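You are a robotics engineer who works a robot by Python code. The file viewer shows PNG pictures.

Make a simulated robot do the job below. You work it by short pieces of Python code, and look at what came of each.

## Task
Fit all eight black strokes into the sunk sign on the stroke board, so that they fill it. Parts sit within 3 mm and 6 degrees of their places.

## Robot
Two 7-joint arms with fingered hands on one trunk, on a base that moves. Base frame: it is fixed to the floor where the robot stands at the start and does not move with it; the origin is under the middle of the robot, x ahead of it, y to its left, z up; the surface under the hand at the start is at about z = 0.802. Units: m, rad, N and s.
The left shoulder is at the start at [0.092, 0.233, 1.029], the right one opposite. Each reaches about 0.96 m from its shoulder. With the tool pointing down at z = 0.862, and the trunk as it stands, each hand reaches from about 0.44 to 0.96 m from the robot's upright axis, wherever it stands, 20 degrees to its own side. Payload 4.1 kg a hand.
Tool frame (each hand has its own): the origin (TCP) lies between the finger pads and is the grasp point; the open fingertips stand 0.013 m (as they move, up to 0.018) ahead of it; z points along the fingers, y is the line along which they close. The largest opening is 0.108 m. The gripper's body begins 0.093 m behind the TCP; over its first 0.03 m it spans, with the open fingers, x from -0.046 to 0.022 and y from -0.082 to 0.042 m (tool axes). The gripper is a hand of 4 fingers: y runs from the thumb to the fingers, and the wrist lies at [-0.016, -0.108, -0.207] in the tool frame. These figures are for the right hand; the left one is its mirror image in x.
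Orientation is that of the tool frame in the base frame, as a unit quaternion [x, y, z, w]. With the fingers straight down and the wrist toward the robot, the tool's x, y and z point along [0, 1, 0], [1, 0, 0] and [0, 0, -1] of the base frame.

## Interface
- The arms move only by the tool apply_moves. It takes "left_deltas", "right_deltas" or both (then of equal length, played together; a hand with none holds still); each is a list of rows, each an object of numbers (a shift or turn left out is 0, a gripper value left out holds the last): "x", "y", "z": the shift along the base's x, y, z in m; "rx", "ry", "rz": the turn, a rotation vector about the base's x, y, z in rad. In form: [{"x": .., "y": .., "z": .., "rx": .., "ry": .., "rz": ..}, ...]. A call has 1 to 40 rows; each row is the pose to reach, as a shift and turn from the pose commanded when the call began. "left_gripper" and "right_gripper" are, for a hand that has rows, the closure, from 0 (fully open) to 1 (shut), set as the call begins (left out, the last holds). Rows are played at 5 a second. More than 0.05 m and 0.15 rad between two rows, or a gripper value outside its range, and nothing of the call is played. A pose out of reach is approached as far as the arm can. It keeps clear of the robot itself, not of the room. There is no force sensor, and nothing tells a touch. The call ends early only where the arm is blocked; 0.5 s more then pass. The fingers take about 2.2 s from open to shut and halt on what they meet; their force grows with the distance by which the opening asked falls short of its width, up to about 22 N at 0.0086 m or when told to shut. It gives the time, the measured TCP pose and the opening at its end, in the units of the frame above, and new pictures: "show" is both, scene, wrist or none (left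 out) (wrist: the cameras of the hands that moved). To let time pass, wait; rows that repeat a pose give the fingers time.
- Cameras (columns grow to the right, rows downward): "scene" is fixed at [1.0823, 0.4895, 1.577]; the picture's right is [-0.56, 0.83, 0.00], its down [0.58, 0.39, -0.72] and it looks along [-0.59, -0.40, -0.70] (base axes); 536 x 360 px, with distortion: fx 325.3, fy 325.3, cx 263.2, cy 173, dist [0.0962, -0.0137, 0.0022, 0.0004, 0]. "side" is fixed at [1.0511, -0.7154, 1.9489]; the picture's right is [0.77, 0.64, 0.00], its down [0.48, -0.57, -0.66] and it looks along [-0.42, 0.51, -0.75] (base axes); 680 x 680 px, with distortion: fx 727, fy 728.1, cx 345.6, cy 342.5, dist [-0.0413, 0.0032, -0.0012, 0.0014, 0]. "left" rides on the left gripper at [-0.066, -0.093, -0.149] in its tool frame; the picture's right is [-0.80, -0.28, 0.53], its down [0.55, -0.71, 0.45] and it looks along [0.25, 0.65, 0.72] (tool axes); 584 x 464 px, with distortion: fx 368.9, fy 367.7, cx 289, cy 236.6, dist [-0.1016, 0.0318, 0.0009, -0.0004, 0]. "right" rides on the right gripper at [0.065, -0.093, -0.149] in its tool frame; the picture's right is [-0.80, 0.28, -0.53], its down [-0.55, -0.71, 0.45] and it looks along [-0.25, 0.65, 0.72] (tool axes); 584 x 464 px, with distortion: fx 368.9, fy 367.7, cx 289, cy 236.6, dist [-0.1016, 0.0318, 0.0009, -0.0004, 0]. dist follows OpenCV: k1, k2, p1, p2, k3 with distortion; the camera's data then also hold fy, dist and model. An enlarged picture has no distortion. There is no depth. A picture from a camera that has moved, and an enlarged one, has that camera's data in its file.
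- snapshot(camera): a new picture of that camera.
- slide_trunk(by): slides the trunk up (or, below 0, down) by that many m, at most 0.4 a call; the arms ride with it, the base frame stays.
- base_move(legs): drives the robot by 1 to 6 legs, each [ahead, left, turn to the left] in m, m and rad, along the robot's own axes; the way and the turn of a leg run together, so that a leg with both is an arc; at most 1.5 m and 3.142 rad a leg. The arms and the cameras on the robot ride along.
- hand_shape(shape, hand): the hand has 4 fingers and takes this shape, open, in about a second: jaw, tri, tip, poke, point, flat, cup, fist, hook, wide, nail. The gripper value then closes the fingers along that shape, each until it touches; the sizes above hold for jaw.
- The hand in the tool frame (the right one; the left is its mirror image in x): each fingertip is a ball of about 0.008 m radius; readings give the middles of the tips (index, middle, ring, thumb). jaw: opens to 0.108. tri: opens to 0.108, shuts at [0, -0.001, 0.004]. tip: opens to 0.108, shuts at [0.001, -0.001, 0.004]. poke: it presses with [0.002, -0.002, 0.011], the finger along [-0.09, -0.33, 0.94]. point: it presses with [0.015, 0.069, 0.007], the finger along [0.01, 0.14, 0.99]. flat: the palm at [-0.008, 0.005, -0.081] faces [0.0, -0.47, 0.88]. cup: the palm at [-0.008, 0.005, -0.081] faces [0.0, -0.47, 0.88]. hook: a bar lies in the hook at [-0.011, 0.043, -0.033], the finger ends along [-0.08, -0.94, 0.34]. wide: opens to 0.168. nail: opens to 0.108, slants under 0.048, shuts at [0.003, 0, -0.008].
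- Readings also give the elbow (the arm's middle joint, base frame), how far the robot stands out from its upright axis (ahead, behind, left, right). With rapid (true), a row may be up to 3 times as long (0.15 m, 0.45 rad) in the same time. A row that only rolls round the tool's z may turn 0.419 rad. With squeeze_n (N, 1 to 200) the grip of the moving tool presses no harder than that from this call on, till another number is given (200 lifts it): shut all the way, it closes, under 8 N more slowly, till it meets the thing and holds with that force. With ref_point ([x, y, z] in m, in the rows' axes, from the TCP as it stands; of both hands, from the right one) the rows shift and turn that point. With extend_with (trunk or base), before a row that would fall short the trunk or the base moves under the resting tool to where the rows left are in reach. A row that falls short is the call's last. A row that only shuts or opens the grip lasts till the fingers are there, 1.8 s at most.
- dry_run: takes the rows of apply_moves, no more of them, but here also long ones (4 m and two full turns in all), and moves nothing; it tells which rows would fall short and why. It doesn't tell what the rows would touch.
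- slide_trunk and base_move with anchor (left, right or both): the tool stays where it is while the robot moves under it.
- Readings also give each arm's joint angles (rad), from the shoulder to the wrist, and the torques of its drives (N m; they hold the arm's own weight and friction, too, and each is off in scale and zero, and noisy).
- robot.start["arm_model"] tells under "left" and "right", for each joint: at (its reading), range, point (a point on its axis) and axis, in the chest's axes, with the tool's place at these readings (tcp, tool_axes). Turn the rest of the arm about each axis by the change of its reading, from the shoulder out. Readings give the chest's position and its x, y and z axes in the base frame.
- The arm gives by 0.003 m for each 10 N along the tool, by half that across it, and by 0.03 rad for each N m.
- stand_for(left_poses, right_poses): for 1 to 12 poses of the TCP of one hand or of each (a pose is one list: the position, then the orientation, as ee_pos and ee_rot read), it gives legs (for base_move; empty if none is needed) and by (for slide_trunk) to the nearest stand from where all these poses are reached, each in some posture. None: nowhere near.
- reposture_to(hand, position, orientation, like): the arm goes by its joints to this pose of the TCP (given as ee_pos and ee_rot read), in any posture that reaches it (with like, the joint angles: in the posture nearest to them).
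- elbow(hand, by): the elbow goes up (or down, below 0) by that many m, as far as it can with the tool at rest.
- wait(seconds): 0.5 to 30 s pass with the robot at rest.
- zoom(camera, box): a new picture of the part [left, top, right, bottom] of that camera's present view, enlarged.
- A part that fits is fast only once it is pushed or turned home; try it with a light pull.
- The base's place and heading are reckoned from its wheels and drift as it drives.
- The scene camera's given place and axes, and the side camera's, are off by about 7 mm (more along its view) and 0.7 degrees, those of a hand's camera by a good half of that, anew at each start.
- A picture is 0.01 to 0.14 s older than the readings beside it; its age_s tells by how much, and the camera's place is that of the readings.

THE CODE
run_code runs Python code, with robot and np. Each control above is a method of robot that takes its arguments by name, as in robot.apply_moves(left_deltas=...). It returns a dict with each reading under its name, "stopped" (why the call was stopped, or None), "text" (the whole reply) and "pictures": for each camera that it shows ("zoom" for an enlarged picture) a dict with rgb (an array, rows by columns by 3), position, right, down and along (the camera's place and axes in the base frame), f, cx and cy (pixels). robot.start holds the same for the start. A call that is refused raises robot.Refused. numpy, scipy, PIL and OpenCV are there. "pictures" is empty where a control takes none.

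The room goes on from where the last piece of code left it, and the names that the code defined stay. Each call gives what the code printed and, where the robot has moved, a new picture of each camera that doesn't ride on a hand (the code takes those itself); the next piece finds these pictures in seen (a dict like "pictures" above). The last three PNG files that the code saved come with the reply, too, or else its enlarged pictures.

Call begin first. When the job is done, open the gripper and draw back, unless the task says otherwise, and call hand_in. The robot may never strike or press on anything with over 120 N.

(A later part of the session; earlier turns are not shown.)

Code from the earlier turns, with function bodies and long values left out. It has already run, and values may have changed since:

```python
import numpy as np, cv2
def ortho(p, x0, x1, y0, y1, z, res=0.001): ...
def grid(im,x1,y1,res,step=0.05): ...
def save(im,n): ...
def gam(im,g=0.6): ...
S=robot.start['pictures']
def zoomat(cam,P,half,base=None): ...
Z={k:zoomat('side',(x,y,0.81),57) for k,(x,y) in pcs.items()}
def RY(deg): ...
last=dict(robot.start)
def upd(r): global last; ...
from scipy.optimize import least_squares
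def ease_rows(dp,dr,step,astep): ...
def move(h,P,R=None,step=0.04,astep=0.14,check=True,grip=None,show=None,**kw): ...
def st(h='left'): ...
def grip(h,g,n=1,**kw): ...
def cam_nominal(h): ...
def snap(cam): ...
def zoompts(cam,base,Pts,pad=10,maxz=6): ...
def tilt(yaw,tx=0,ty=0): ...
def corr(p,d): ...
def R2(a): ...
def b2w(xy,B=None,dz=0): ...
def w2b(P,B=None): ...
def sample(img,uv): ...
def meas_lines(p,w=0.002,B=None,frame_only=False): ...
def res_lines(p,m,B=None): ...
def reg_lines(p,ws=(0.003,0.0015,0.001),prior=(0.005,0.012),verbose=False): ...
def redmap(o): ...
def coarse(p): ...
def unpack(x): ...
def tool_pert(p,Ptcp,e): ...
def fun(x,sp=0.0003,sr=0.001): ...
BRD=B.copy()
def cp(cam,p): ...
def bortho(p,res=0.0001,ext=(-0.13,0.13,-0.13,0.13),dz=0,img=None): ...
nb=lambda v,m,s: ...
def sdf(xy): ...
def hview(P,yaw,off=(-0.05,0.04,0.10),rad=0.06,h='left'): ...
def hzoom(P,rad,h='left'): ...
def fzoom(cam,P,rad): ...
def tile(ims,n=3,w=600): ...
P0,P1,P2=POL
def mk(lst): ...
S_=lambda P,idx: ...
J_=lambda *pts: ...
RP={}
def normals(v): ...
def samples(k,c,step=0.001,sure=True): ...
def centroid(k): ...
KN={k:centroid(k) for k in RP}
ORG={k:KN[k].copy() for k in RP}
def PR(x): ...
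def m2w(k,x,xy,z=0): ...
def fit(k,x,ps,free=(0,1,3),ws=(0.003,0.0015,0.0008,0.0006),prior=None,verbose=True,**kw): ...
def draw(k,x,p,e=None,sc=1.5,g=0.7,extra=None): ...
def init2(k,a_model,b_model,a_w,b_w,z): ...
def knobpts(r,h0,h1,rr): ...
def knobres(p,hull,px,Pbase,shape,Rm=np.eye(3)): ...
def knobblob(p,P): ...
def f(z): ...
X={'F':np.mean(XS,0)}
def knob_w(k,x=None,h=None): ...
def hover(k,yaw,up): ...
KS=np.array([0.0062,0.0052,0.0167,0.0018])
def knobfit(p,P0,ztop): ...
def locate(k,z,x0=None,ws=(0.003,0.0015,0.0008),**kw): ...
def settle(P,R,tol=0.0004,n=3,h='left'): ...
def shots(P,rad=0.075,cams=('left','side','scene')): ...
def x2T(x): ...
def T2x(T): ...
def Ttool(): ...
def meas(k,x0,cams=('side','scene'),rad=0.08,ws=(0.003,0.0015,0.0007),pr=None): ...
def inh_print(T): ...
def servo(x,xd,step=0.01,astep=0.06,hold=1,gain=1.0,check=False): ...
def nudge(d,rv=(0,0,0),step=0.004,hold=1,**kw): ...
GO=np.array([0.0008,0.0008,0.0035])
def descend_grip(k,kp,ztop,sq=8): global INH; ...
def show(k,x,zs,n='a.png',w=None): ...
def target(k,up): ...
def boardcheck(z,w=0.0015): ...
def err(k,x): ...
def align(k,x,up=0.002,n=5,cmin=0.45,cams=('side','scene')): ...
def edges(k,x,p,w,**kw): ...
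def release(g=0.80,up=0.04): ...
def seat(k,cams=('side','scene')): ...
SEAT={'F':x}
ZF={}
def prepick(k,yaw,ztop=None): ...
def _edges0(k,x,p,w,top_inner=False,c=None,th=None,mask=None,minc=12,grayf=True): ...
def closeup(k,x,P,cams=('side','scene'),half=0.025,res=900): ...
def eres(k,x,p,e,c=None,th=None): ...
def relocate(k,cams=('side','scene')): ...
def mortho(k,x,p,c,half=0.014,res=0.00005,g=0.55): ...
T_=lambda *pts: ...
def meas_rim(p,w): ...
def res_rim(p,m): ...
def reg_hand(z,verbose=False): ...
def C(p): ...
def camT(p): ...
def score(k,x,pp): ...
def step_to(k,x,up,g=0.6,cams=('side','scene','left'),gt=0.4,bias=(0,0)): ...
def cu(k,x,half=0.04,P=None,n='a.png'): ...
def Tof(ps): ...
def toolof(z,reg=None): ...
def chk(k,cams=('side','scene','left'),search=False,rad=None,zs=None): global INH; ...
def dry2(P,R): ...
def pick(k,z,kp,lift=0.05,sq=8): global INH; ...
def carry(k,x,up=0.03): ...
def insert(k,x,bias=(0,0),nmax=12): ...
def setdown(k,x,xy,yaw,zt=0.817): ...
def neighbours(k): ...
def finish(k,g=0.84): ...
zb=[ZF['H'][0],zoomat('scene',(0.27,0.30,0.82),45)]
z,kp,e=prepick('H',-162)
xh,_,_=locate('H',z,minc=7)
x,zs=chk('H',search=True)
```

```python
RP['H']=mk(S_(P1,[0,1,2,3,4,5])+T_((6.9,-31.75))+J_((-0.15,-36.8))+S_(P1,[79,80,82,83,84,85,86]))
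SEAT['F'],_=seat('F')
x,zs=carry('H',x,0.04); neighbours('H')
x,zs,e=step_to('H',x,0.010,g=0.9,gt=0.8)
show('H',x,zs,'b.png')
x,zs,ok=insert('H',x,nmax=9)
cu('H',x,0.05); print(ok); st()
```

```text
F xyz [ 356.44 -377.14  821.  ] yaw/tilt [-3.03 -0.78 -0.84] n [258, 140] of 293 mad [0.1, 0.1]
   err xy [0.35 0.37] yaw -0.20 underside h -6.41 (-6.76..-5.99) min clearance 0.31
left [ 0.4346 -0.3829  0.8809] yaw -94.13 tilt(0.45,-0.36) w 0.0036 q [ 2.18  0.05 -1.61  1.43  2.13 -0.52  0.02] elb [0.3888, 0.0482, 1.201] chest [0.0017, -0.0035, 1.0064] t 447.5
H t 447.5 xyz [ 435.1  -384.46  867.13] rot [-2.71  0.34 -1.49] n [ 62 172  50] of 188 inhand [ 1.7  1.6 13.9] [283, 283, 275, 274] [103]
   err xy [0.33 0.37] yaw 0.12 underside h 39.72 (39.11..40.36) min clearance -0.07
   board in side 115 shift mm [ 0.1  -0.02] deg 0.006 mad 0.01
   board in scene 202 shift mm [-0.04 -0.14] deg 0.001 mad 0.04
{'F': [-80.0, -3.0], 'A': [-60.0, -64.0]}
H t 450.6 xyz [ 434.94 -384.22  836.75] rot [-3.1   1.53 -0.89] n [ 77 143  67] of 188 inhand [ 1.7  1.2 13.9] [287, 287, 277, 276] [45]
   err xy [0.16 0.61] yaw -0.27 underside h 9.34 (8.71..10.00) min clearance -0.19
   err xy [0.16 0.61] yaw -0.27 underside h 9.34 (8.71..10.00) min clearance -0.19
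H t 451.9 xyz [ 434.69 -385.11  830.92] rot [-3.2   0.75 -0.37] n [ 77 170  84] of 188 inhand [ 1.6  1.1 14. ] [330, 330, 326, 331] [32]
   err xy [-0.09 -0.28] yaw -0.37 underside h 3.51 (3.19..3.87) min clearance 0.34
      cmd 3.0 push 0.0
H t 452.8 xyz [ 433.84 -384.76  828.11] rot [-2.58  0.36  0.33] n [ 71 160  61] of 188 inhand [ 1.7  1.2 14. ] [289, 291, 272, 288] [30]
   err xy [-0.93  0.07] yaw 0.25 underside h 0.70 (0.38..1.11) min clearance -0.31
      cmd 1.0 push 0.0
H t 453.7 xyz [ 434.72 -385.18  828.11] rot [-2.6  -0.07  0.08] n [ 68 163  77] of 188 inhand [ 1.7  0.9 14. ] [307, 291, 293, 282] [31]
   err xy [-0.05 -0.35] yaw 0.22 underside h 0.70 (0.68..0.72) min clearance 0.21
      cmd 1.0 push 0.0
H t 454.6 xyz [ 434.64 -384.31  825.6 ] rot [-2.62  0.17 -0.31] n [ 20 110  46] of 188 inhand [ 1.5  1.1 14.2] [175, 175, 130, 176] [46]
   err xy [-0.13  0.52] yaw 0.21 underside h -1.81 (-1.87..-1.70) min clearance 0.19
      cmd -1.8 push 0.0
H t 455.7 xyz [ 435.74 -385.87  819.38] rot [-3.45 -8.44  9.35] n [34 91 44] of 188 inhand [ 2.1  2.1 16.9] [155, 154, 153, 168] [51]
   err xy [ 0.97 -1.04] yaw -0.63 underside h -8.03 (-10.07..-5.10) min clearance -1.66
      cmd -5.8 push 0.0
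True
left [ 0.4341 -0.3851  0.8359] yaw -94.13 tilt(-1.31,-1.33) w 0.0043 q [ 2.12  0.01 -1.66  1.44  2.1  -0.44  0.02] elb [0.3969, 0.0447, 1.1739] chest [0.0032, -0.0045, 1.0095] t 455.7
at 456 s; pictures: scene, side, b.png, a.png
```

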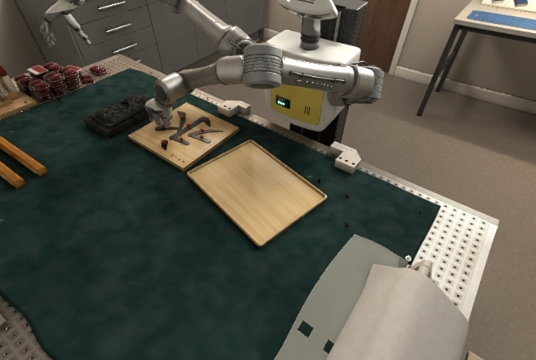

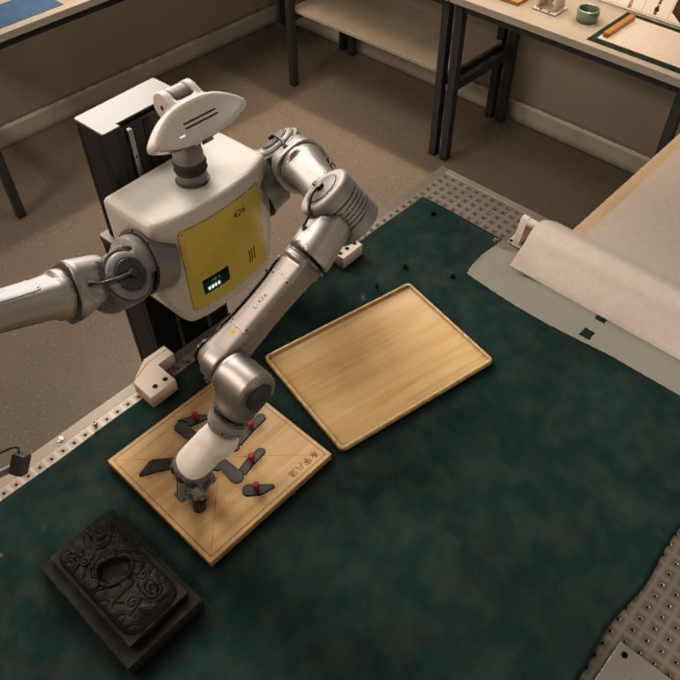

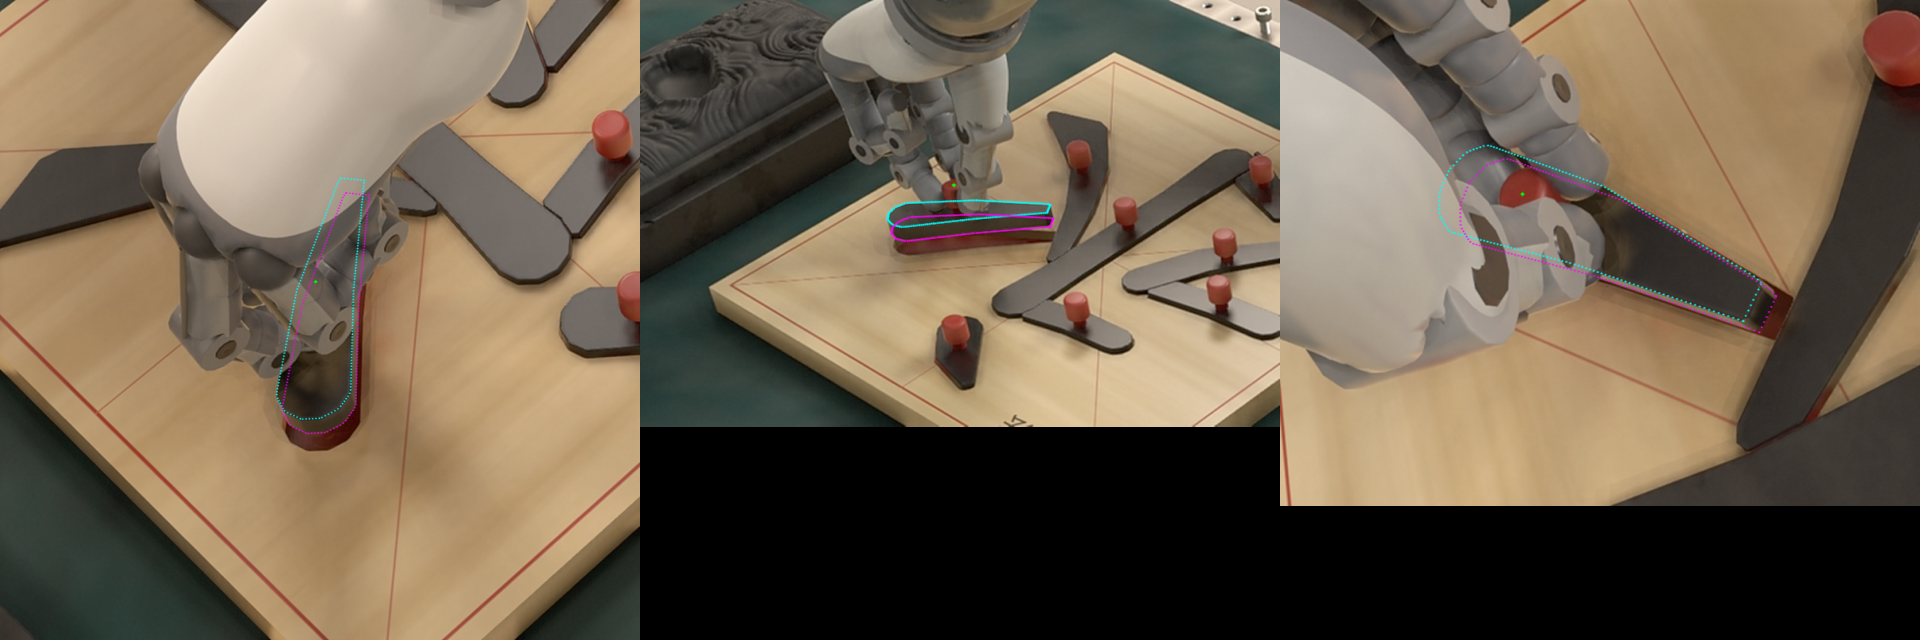

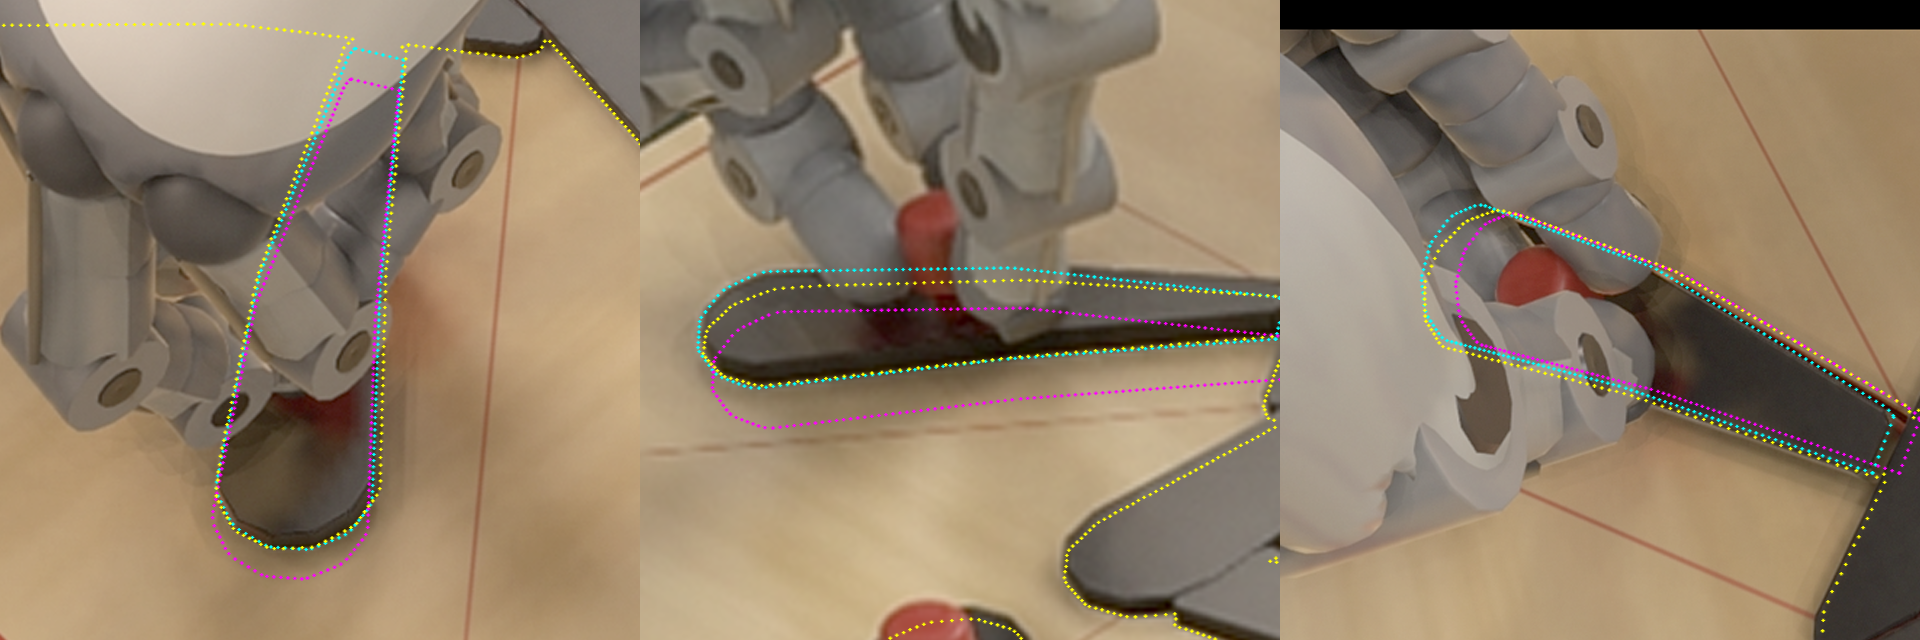

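```python
release(0.84,0.06)
move('left',[0.55,0.25,1.02],RY(-40)); grip('left',0.5,2); upd(robot.wait(seconds=2)); st()
FIN={}
for k in 'GDABECHF':
    t=target(k,-0.0063); zs=shots(t[:3],max(0.05,np.linalg.norm(RP[k][0]-ORG[k],axis=1).max()),('side','scene')); pp=[C(z) for z in zs]
    x,E=fit(k,t,pp,free=range(6),ws=(0.0012,0.0008,0.0005),top_inner=True,prior=[.003,.003,.003,.1,.03,.03],verbose=False)
    print(k,np.round(score(k,x,pp)),'tilt',np.degrees(x[4:]).round(1)); err(k,x); FIN[k]=x
    try:
        hb=[knobblob(p,knob_w(k,x)) for p in pp]
        s=least_squares(lambda q:np.concatenate([knobres(p,*h,q,KS) for p,h in zip(pp,hb)]),m2w(k,x,KN[k]),x_scale=1e-3,loss='soft_l1',f_scale=0.2)
        print('   knob: foot above board %.2f'%((s.x[2]-BRD[2])*1000),'off',((w2b(s.x)-KN[k])*1000).round(1),'res %.2f'%np.std(s.fun))
    except Exception as ex: print('   knob fit failed',ex)
zs=[fzoom('side',BRD[:3],0.15),fzoom('scene',BRD[:3],0.15)]; [boardcheck(z) for z in zs]
save(tile([z['rgb'] for z in zs],2,950),'a.png')
T4=[fzoom('side',(x_,y_,0.82),0.08) for x_ in(0.345,0.475) for y_ in(-0.25,-0.38)]
acc=0;ws=0
for z in T4:
    o,w=bortho(C(z),0.0002,(-0.14,0.14,-0.14,0.14),dz=0.0027); w=(w.astype(np.float64)**3); acc=acc+o*w[...,None]; ws=ws+w
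save(gam((acc/(ws[...,None]+1e-9)).clip(0,255).astype(np.uint8),0.75),'b.png')
```

```text
left [0.549  0.2477 1.0191] yaw -40.05 tilt(0.20,-0.16) w 0.0521 q [ 2.48  1.52 -2.15  2.19  1.98 -0.77  0.26] elb [0.1923, 0.5325, 1.2539] chest [0.0034, -0.0008, 1.0074] t 469.1
G [93. 42.] tilt [-1.9 -0.9]
   err xy [-0.39  0.25] yaw 0.74 underside h -5.85 (-6.49..-5.22) min clearance 0.24
   knob: foot above board 2.52 off [-0.8  0.3] res 0.25
D [67. 89.] tilt [ 0.5 -0.2]
   err xy [-0.88 -0.54] yaw 0.10 underside h -7.04 (-7.33..-6.74) min clearance -0.20
   knob: foot above board 2.51 off [-0.5 -0.3] res 0.32
A [235. 281.] tilt [-1.1 -0. ]
   err xy [ 0.33 -0.21] yaw 0.15 underside h -6.40 (-6.69..-6.06) min clearance 0.19
   knob: foot above board 2.76 off [ 0.2 -0.8] res 0.20
B [85. 43.] tilt [-1.3 -1.5]
   err xy [0.35 0.84] yaw -0.69 underside h -6.22 (-6.55..-5.72) min clearance -0.08
   knob: foot above board 2.81 off [0.5 0.9] res 0.23
E [ 79. 113.] tilt [0.3 0.5]
   err xy [-1.11 -0.44] yaw -0.00 underside h -6.76 (-7.11..-6.47) min clearance -0.98
   knob: foot above board 3.01 off [-0.7  0.2] res 0.28
C [132. 201.] tilt [-0.3  0.3]
   err xy [ 0.21 -0.09] yaw -0.19 underside h -6.24 (-6.40..-6.12) min clearance 0.04
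   knob: foot above board 2.48 off [ 0.4 -0.3] res 0.27
H [ 65. 144.] tilt [-0.3  0.3]
   err xy [ 0.03 -0.13] yaw -0.24 underside h -6.87 (-6.95..-6.77) min clearance 0.40
   knob: foot above board 2.65 off [ 0.7 -0.3] res 0.32
F [214. 112.] tilt [-0.8 -0.9]
   err xy [0.33 0.37] yaw -0.23 underside h -6.27 (-6.68..-5.78) min clearance 0.28
   knob: foot above board 2.96 off [0.2 0.4] res 0.36
   board in side 298 shift mm [-0.07 -0.  ] deg 0.003 mad 0.00
   board in scene 319 shift mm [ 0.02 -0.1 ] deg 0.008 mad 0.07
at 469 s; pictures: scene, side, a.png, b.png
```

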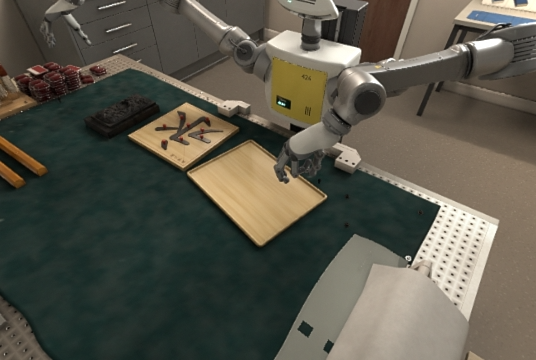

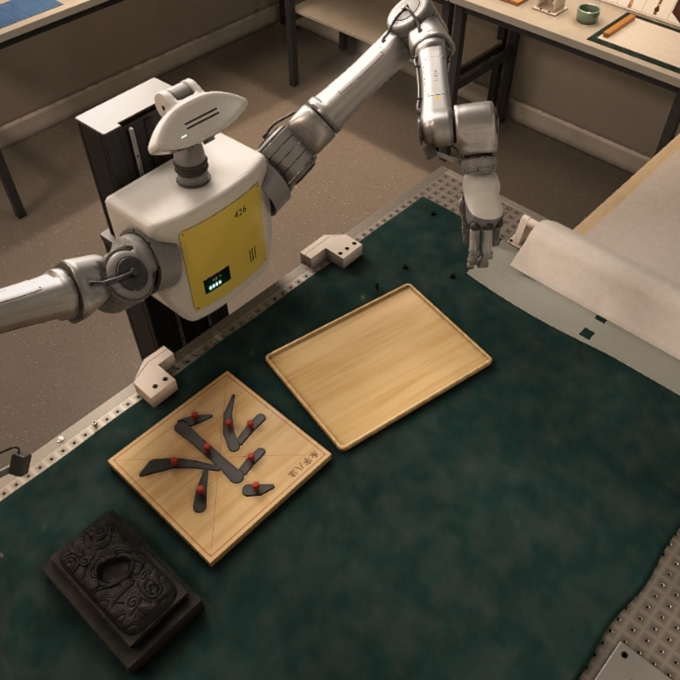

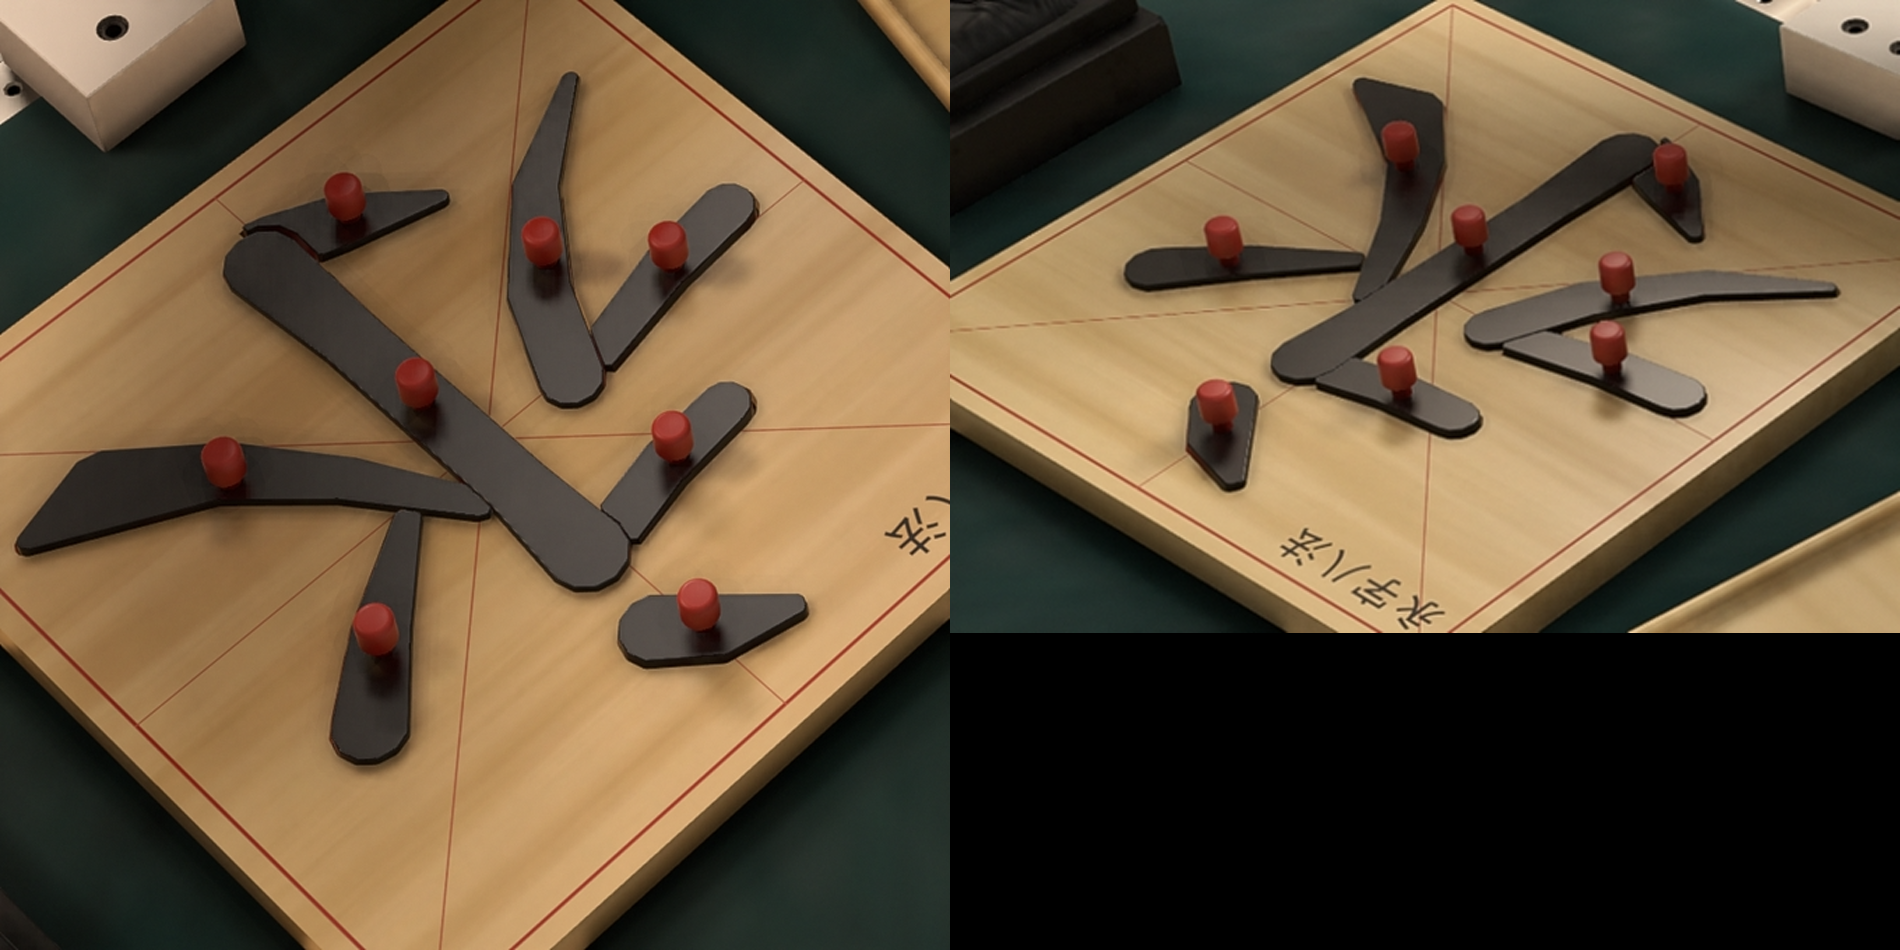

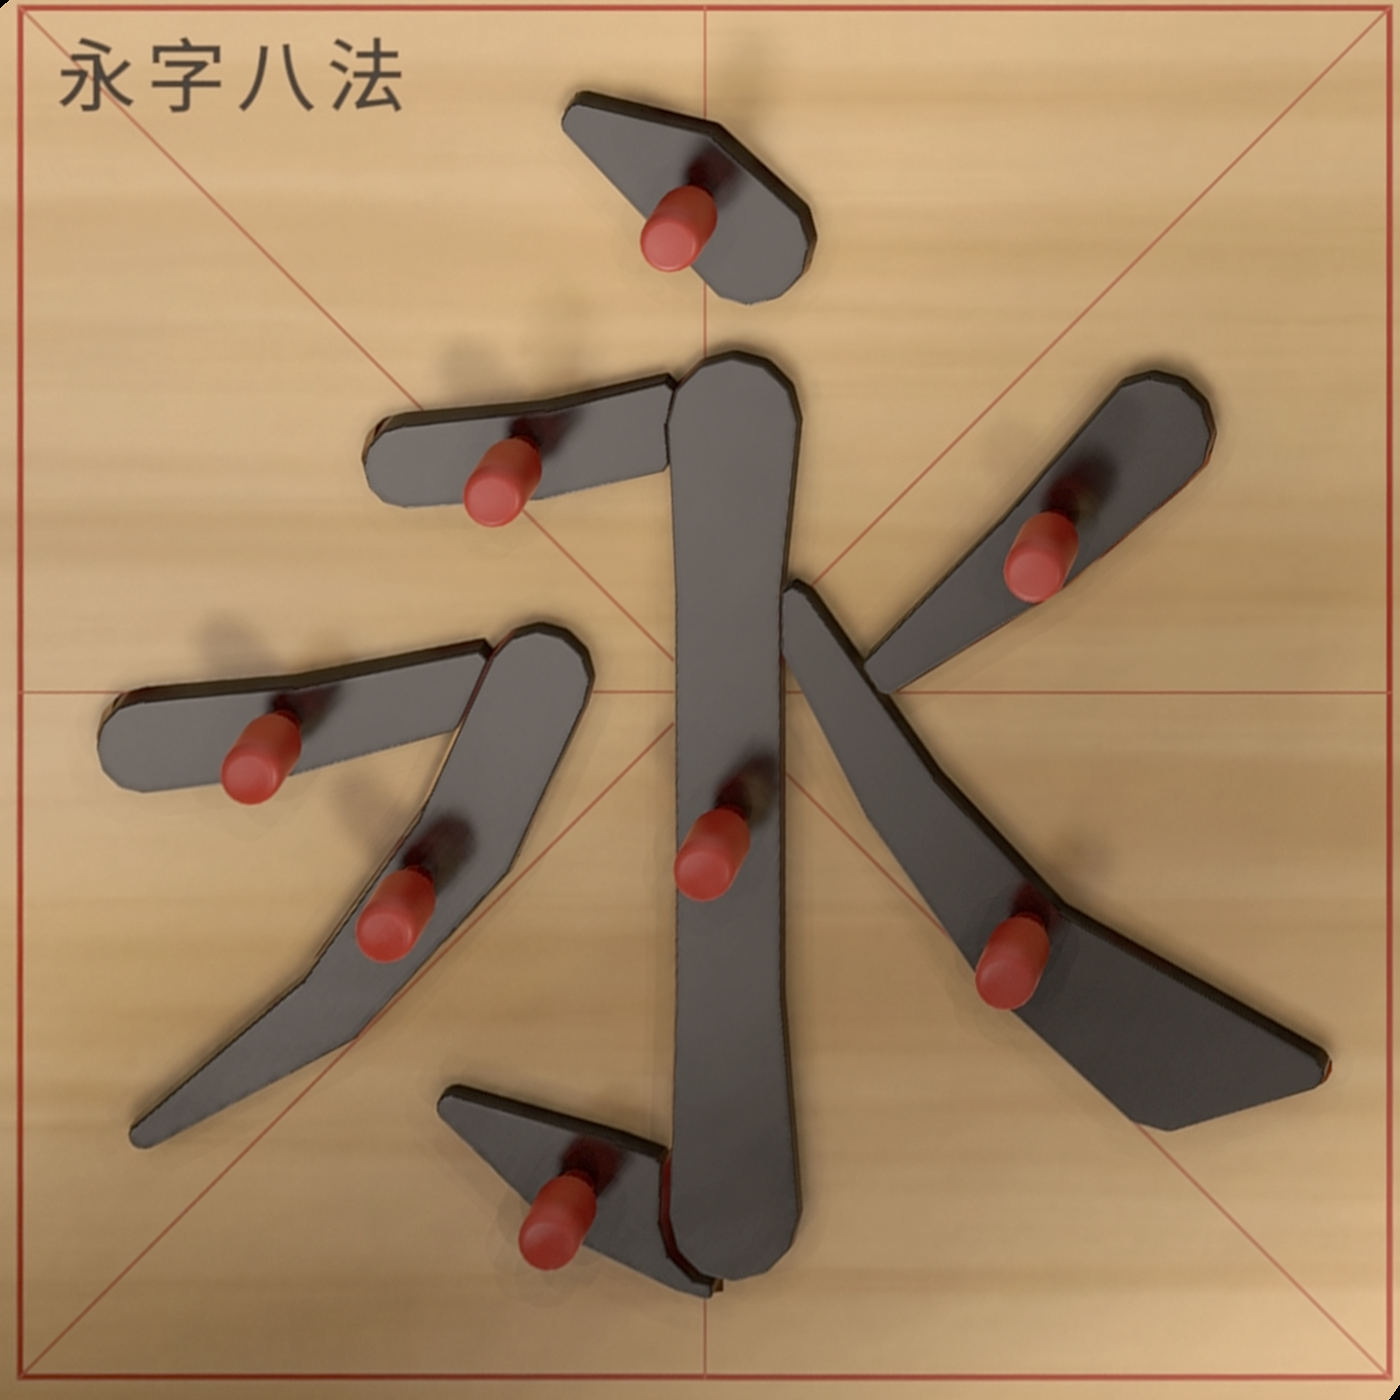

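```python
grip('left',0.0,8); upd(robot.wait(seconds=2)); st(); st('right')
a=snap('side'); b=snap('scene')
def df(n,o):
    f=lambda im:(lambda g:g-cv2.GaussianBlur(g,(0,0),5))(cv2.GaussianBlur(im.astype(np.float32),(0,0),0.8))
    return (np.abs(f(n)-f(o))*6).clip(0,255).astype(np.uint8)
save(np.hstack([a['rgb'],df(a['rgb'],S['side']['rgb'])]),'a.png')
save(cv2.resize(np.hstack([b['rgb'],df(b['rgb'],S['scene']['rgb'])]),None,fx=1.5,fy=1.5),'b.png')
```

```text
left [0.549  0.2477 1.0191] yaw -40.05 tilt(0.20,-0.16) w 0.104 q [ 2.48  1.52 -2.15  2.19  1.98 -0.77  0.26] elb [0.1923, 0.5325, 1.2539] chest [0.0034, -0.0008, 1.0074] t 473.9
right [ 0.4772 -0.7383  1.0607] yaw -50.01 tilt(-0.22,-0.08) w 0.1076 q [ 0.76  1.97 -0.52  1.21 -1.62  1.38 -2.64] elb [0.0882, -0.5923, 1.1617] chest [0.0034, -0.0008, 1.0074] t 473.9
at 474 s; pictures: scene, side, a.png, b.png
```

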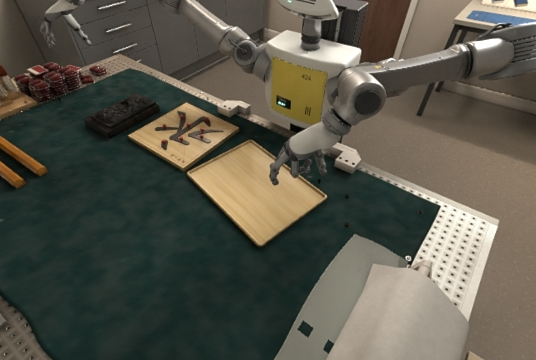

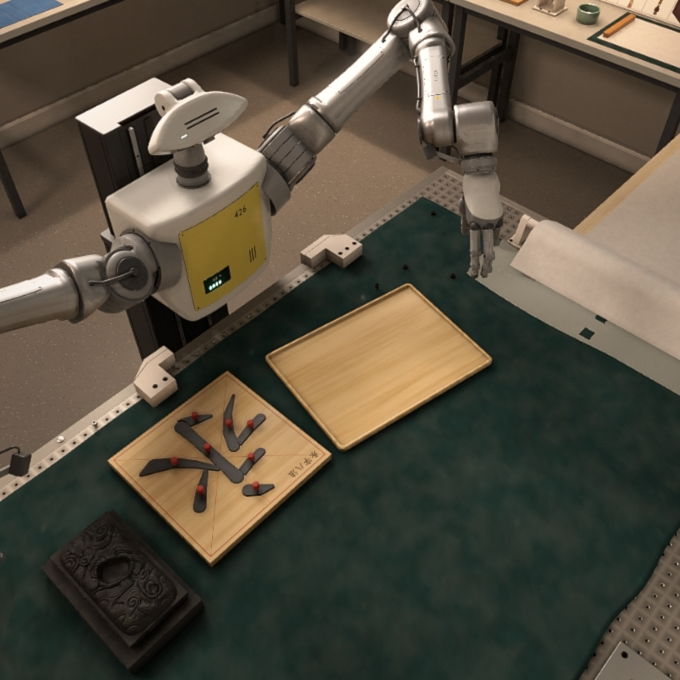

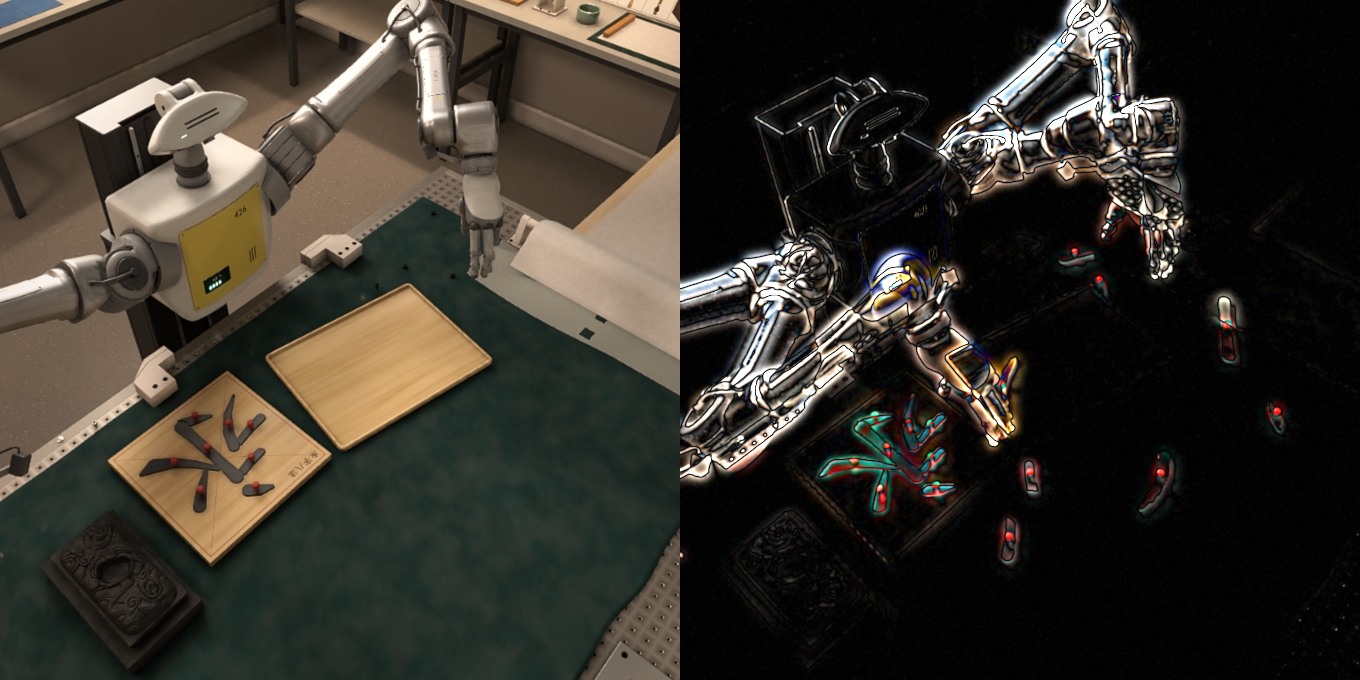

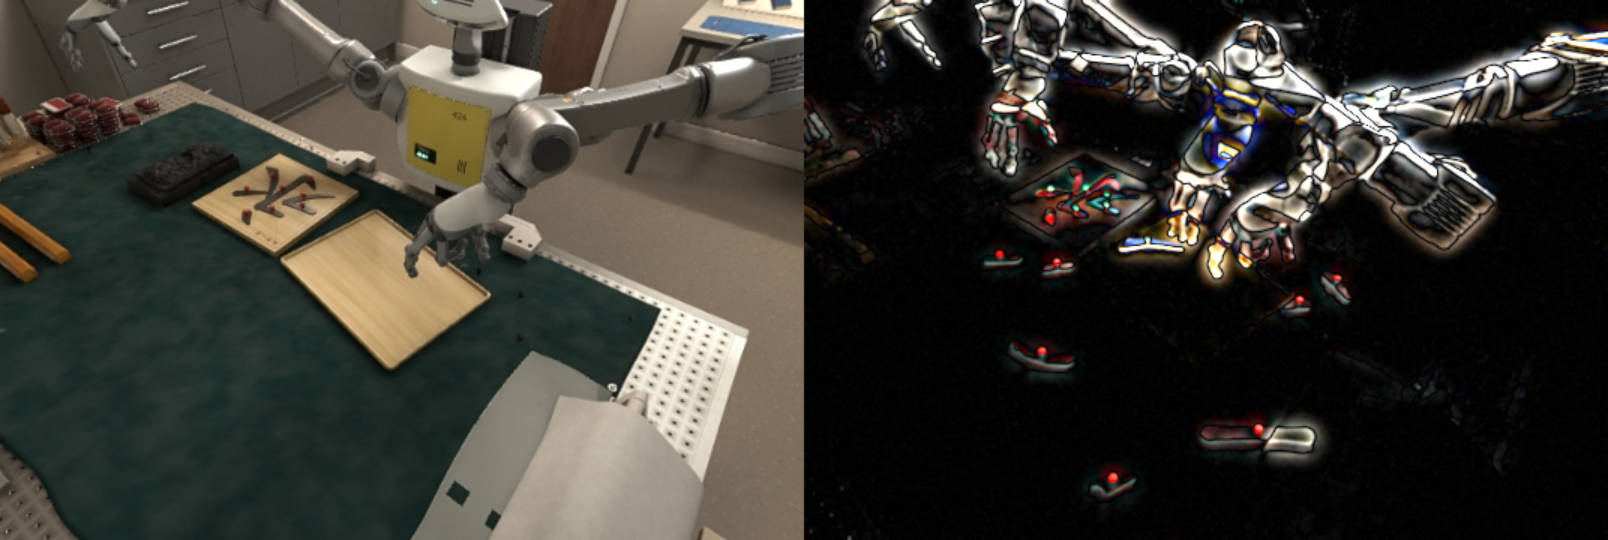

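Request:
hand_in()

```text
Handed in.
```

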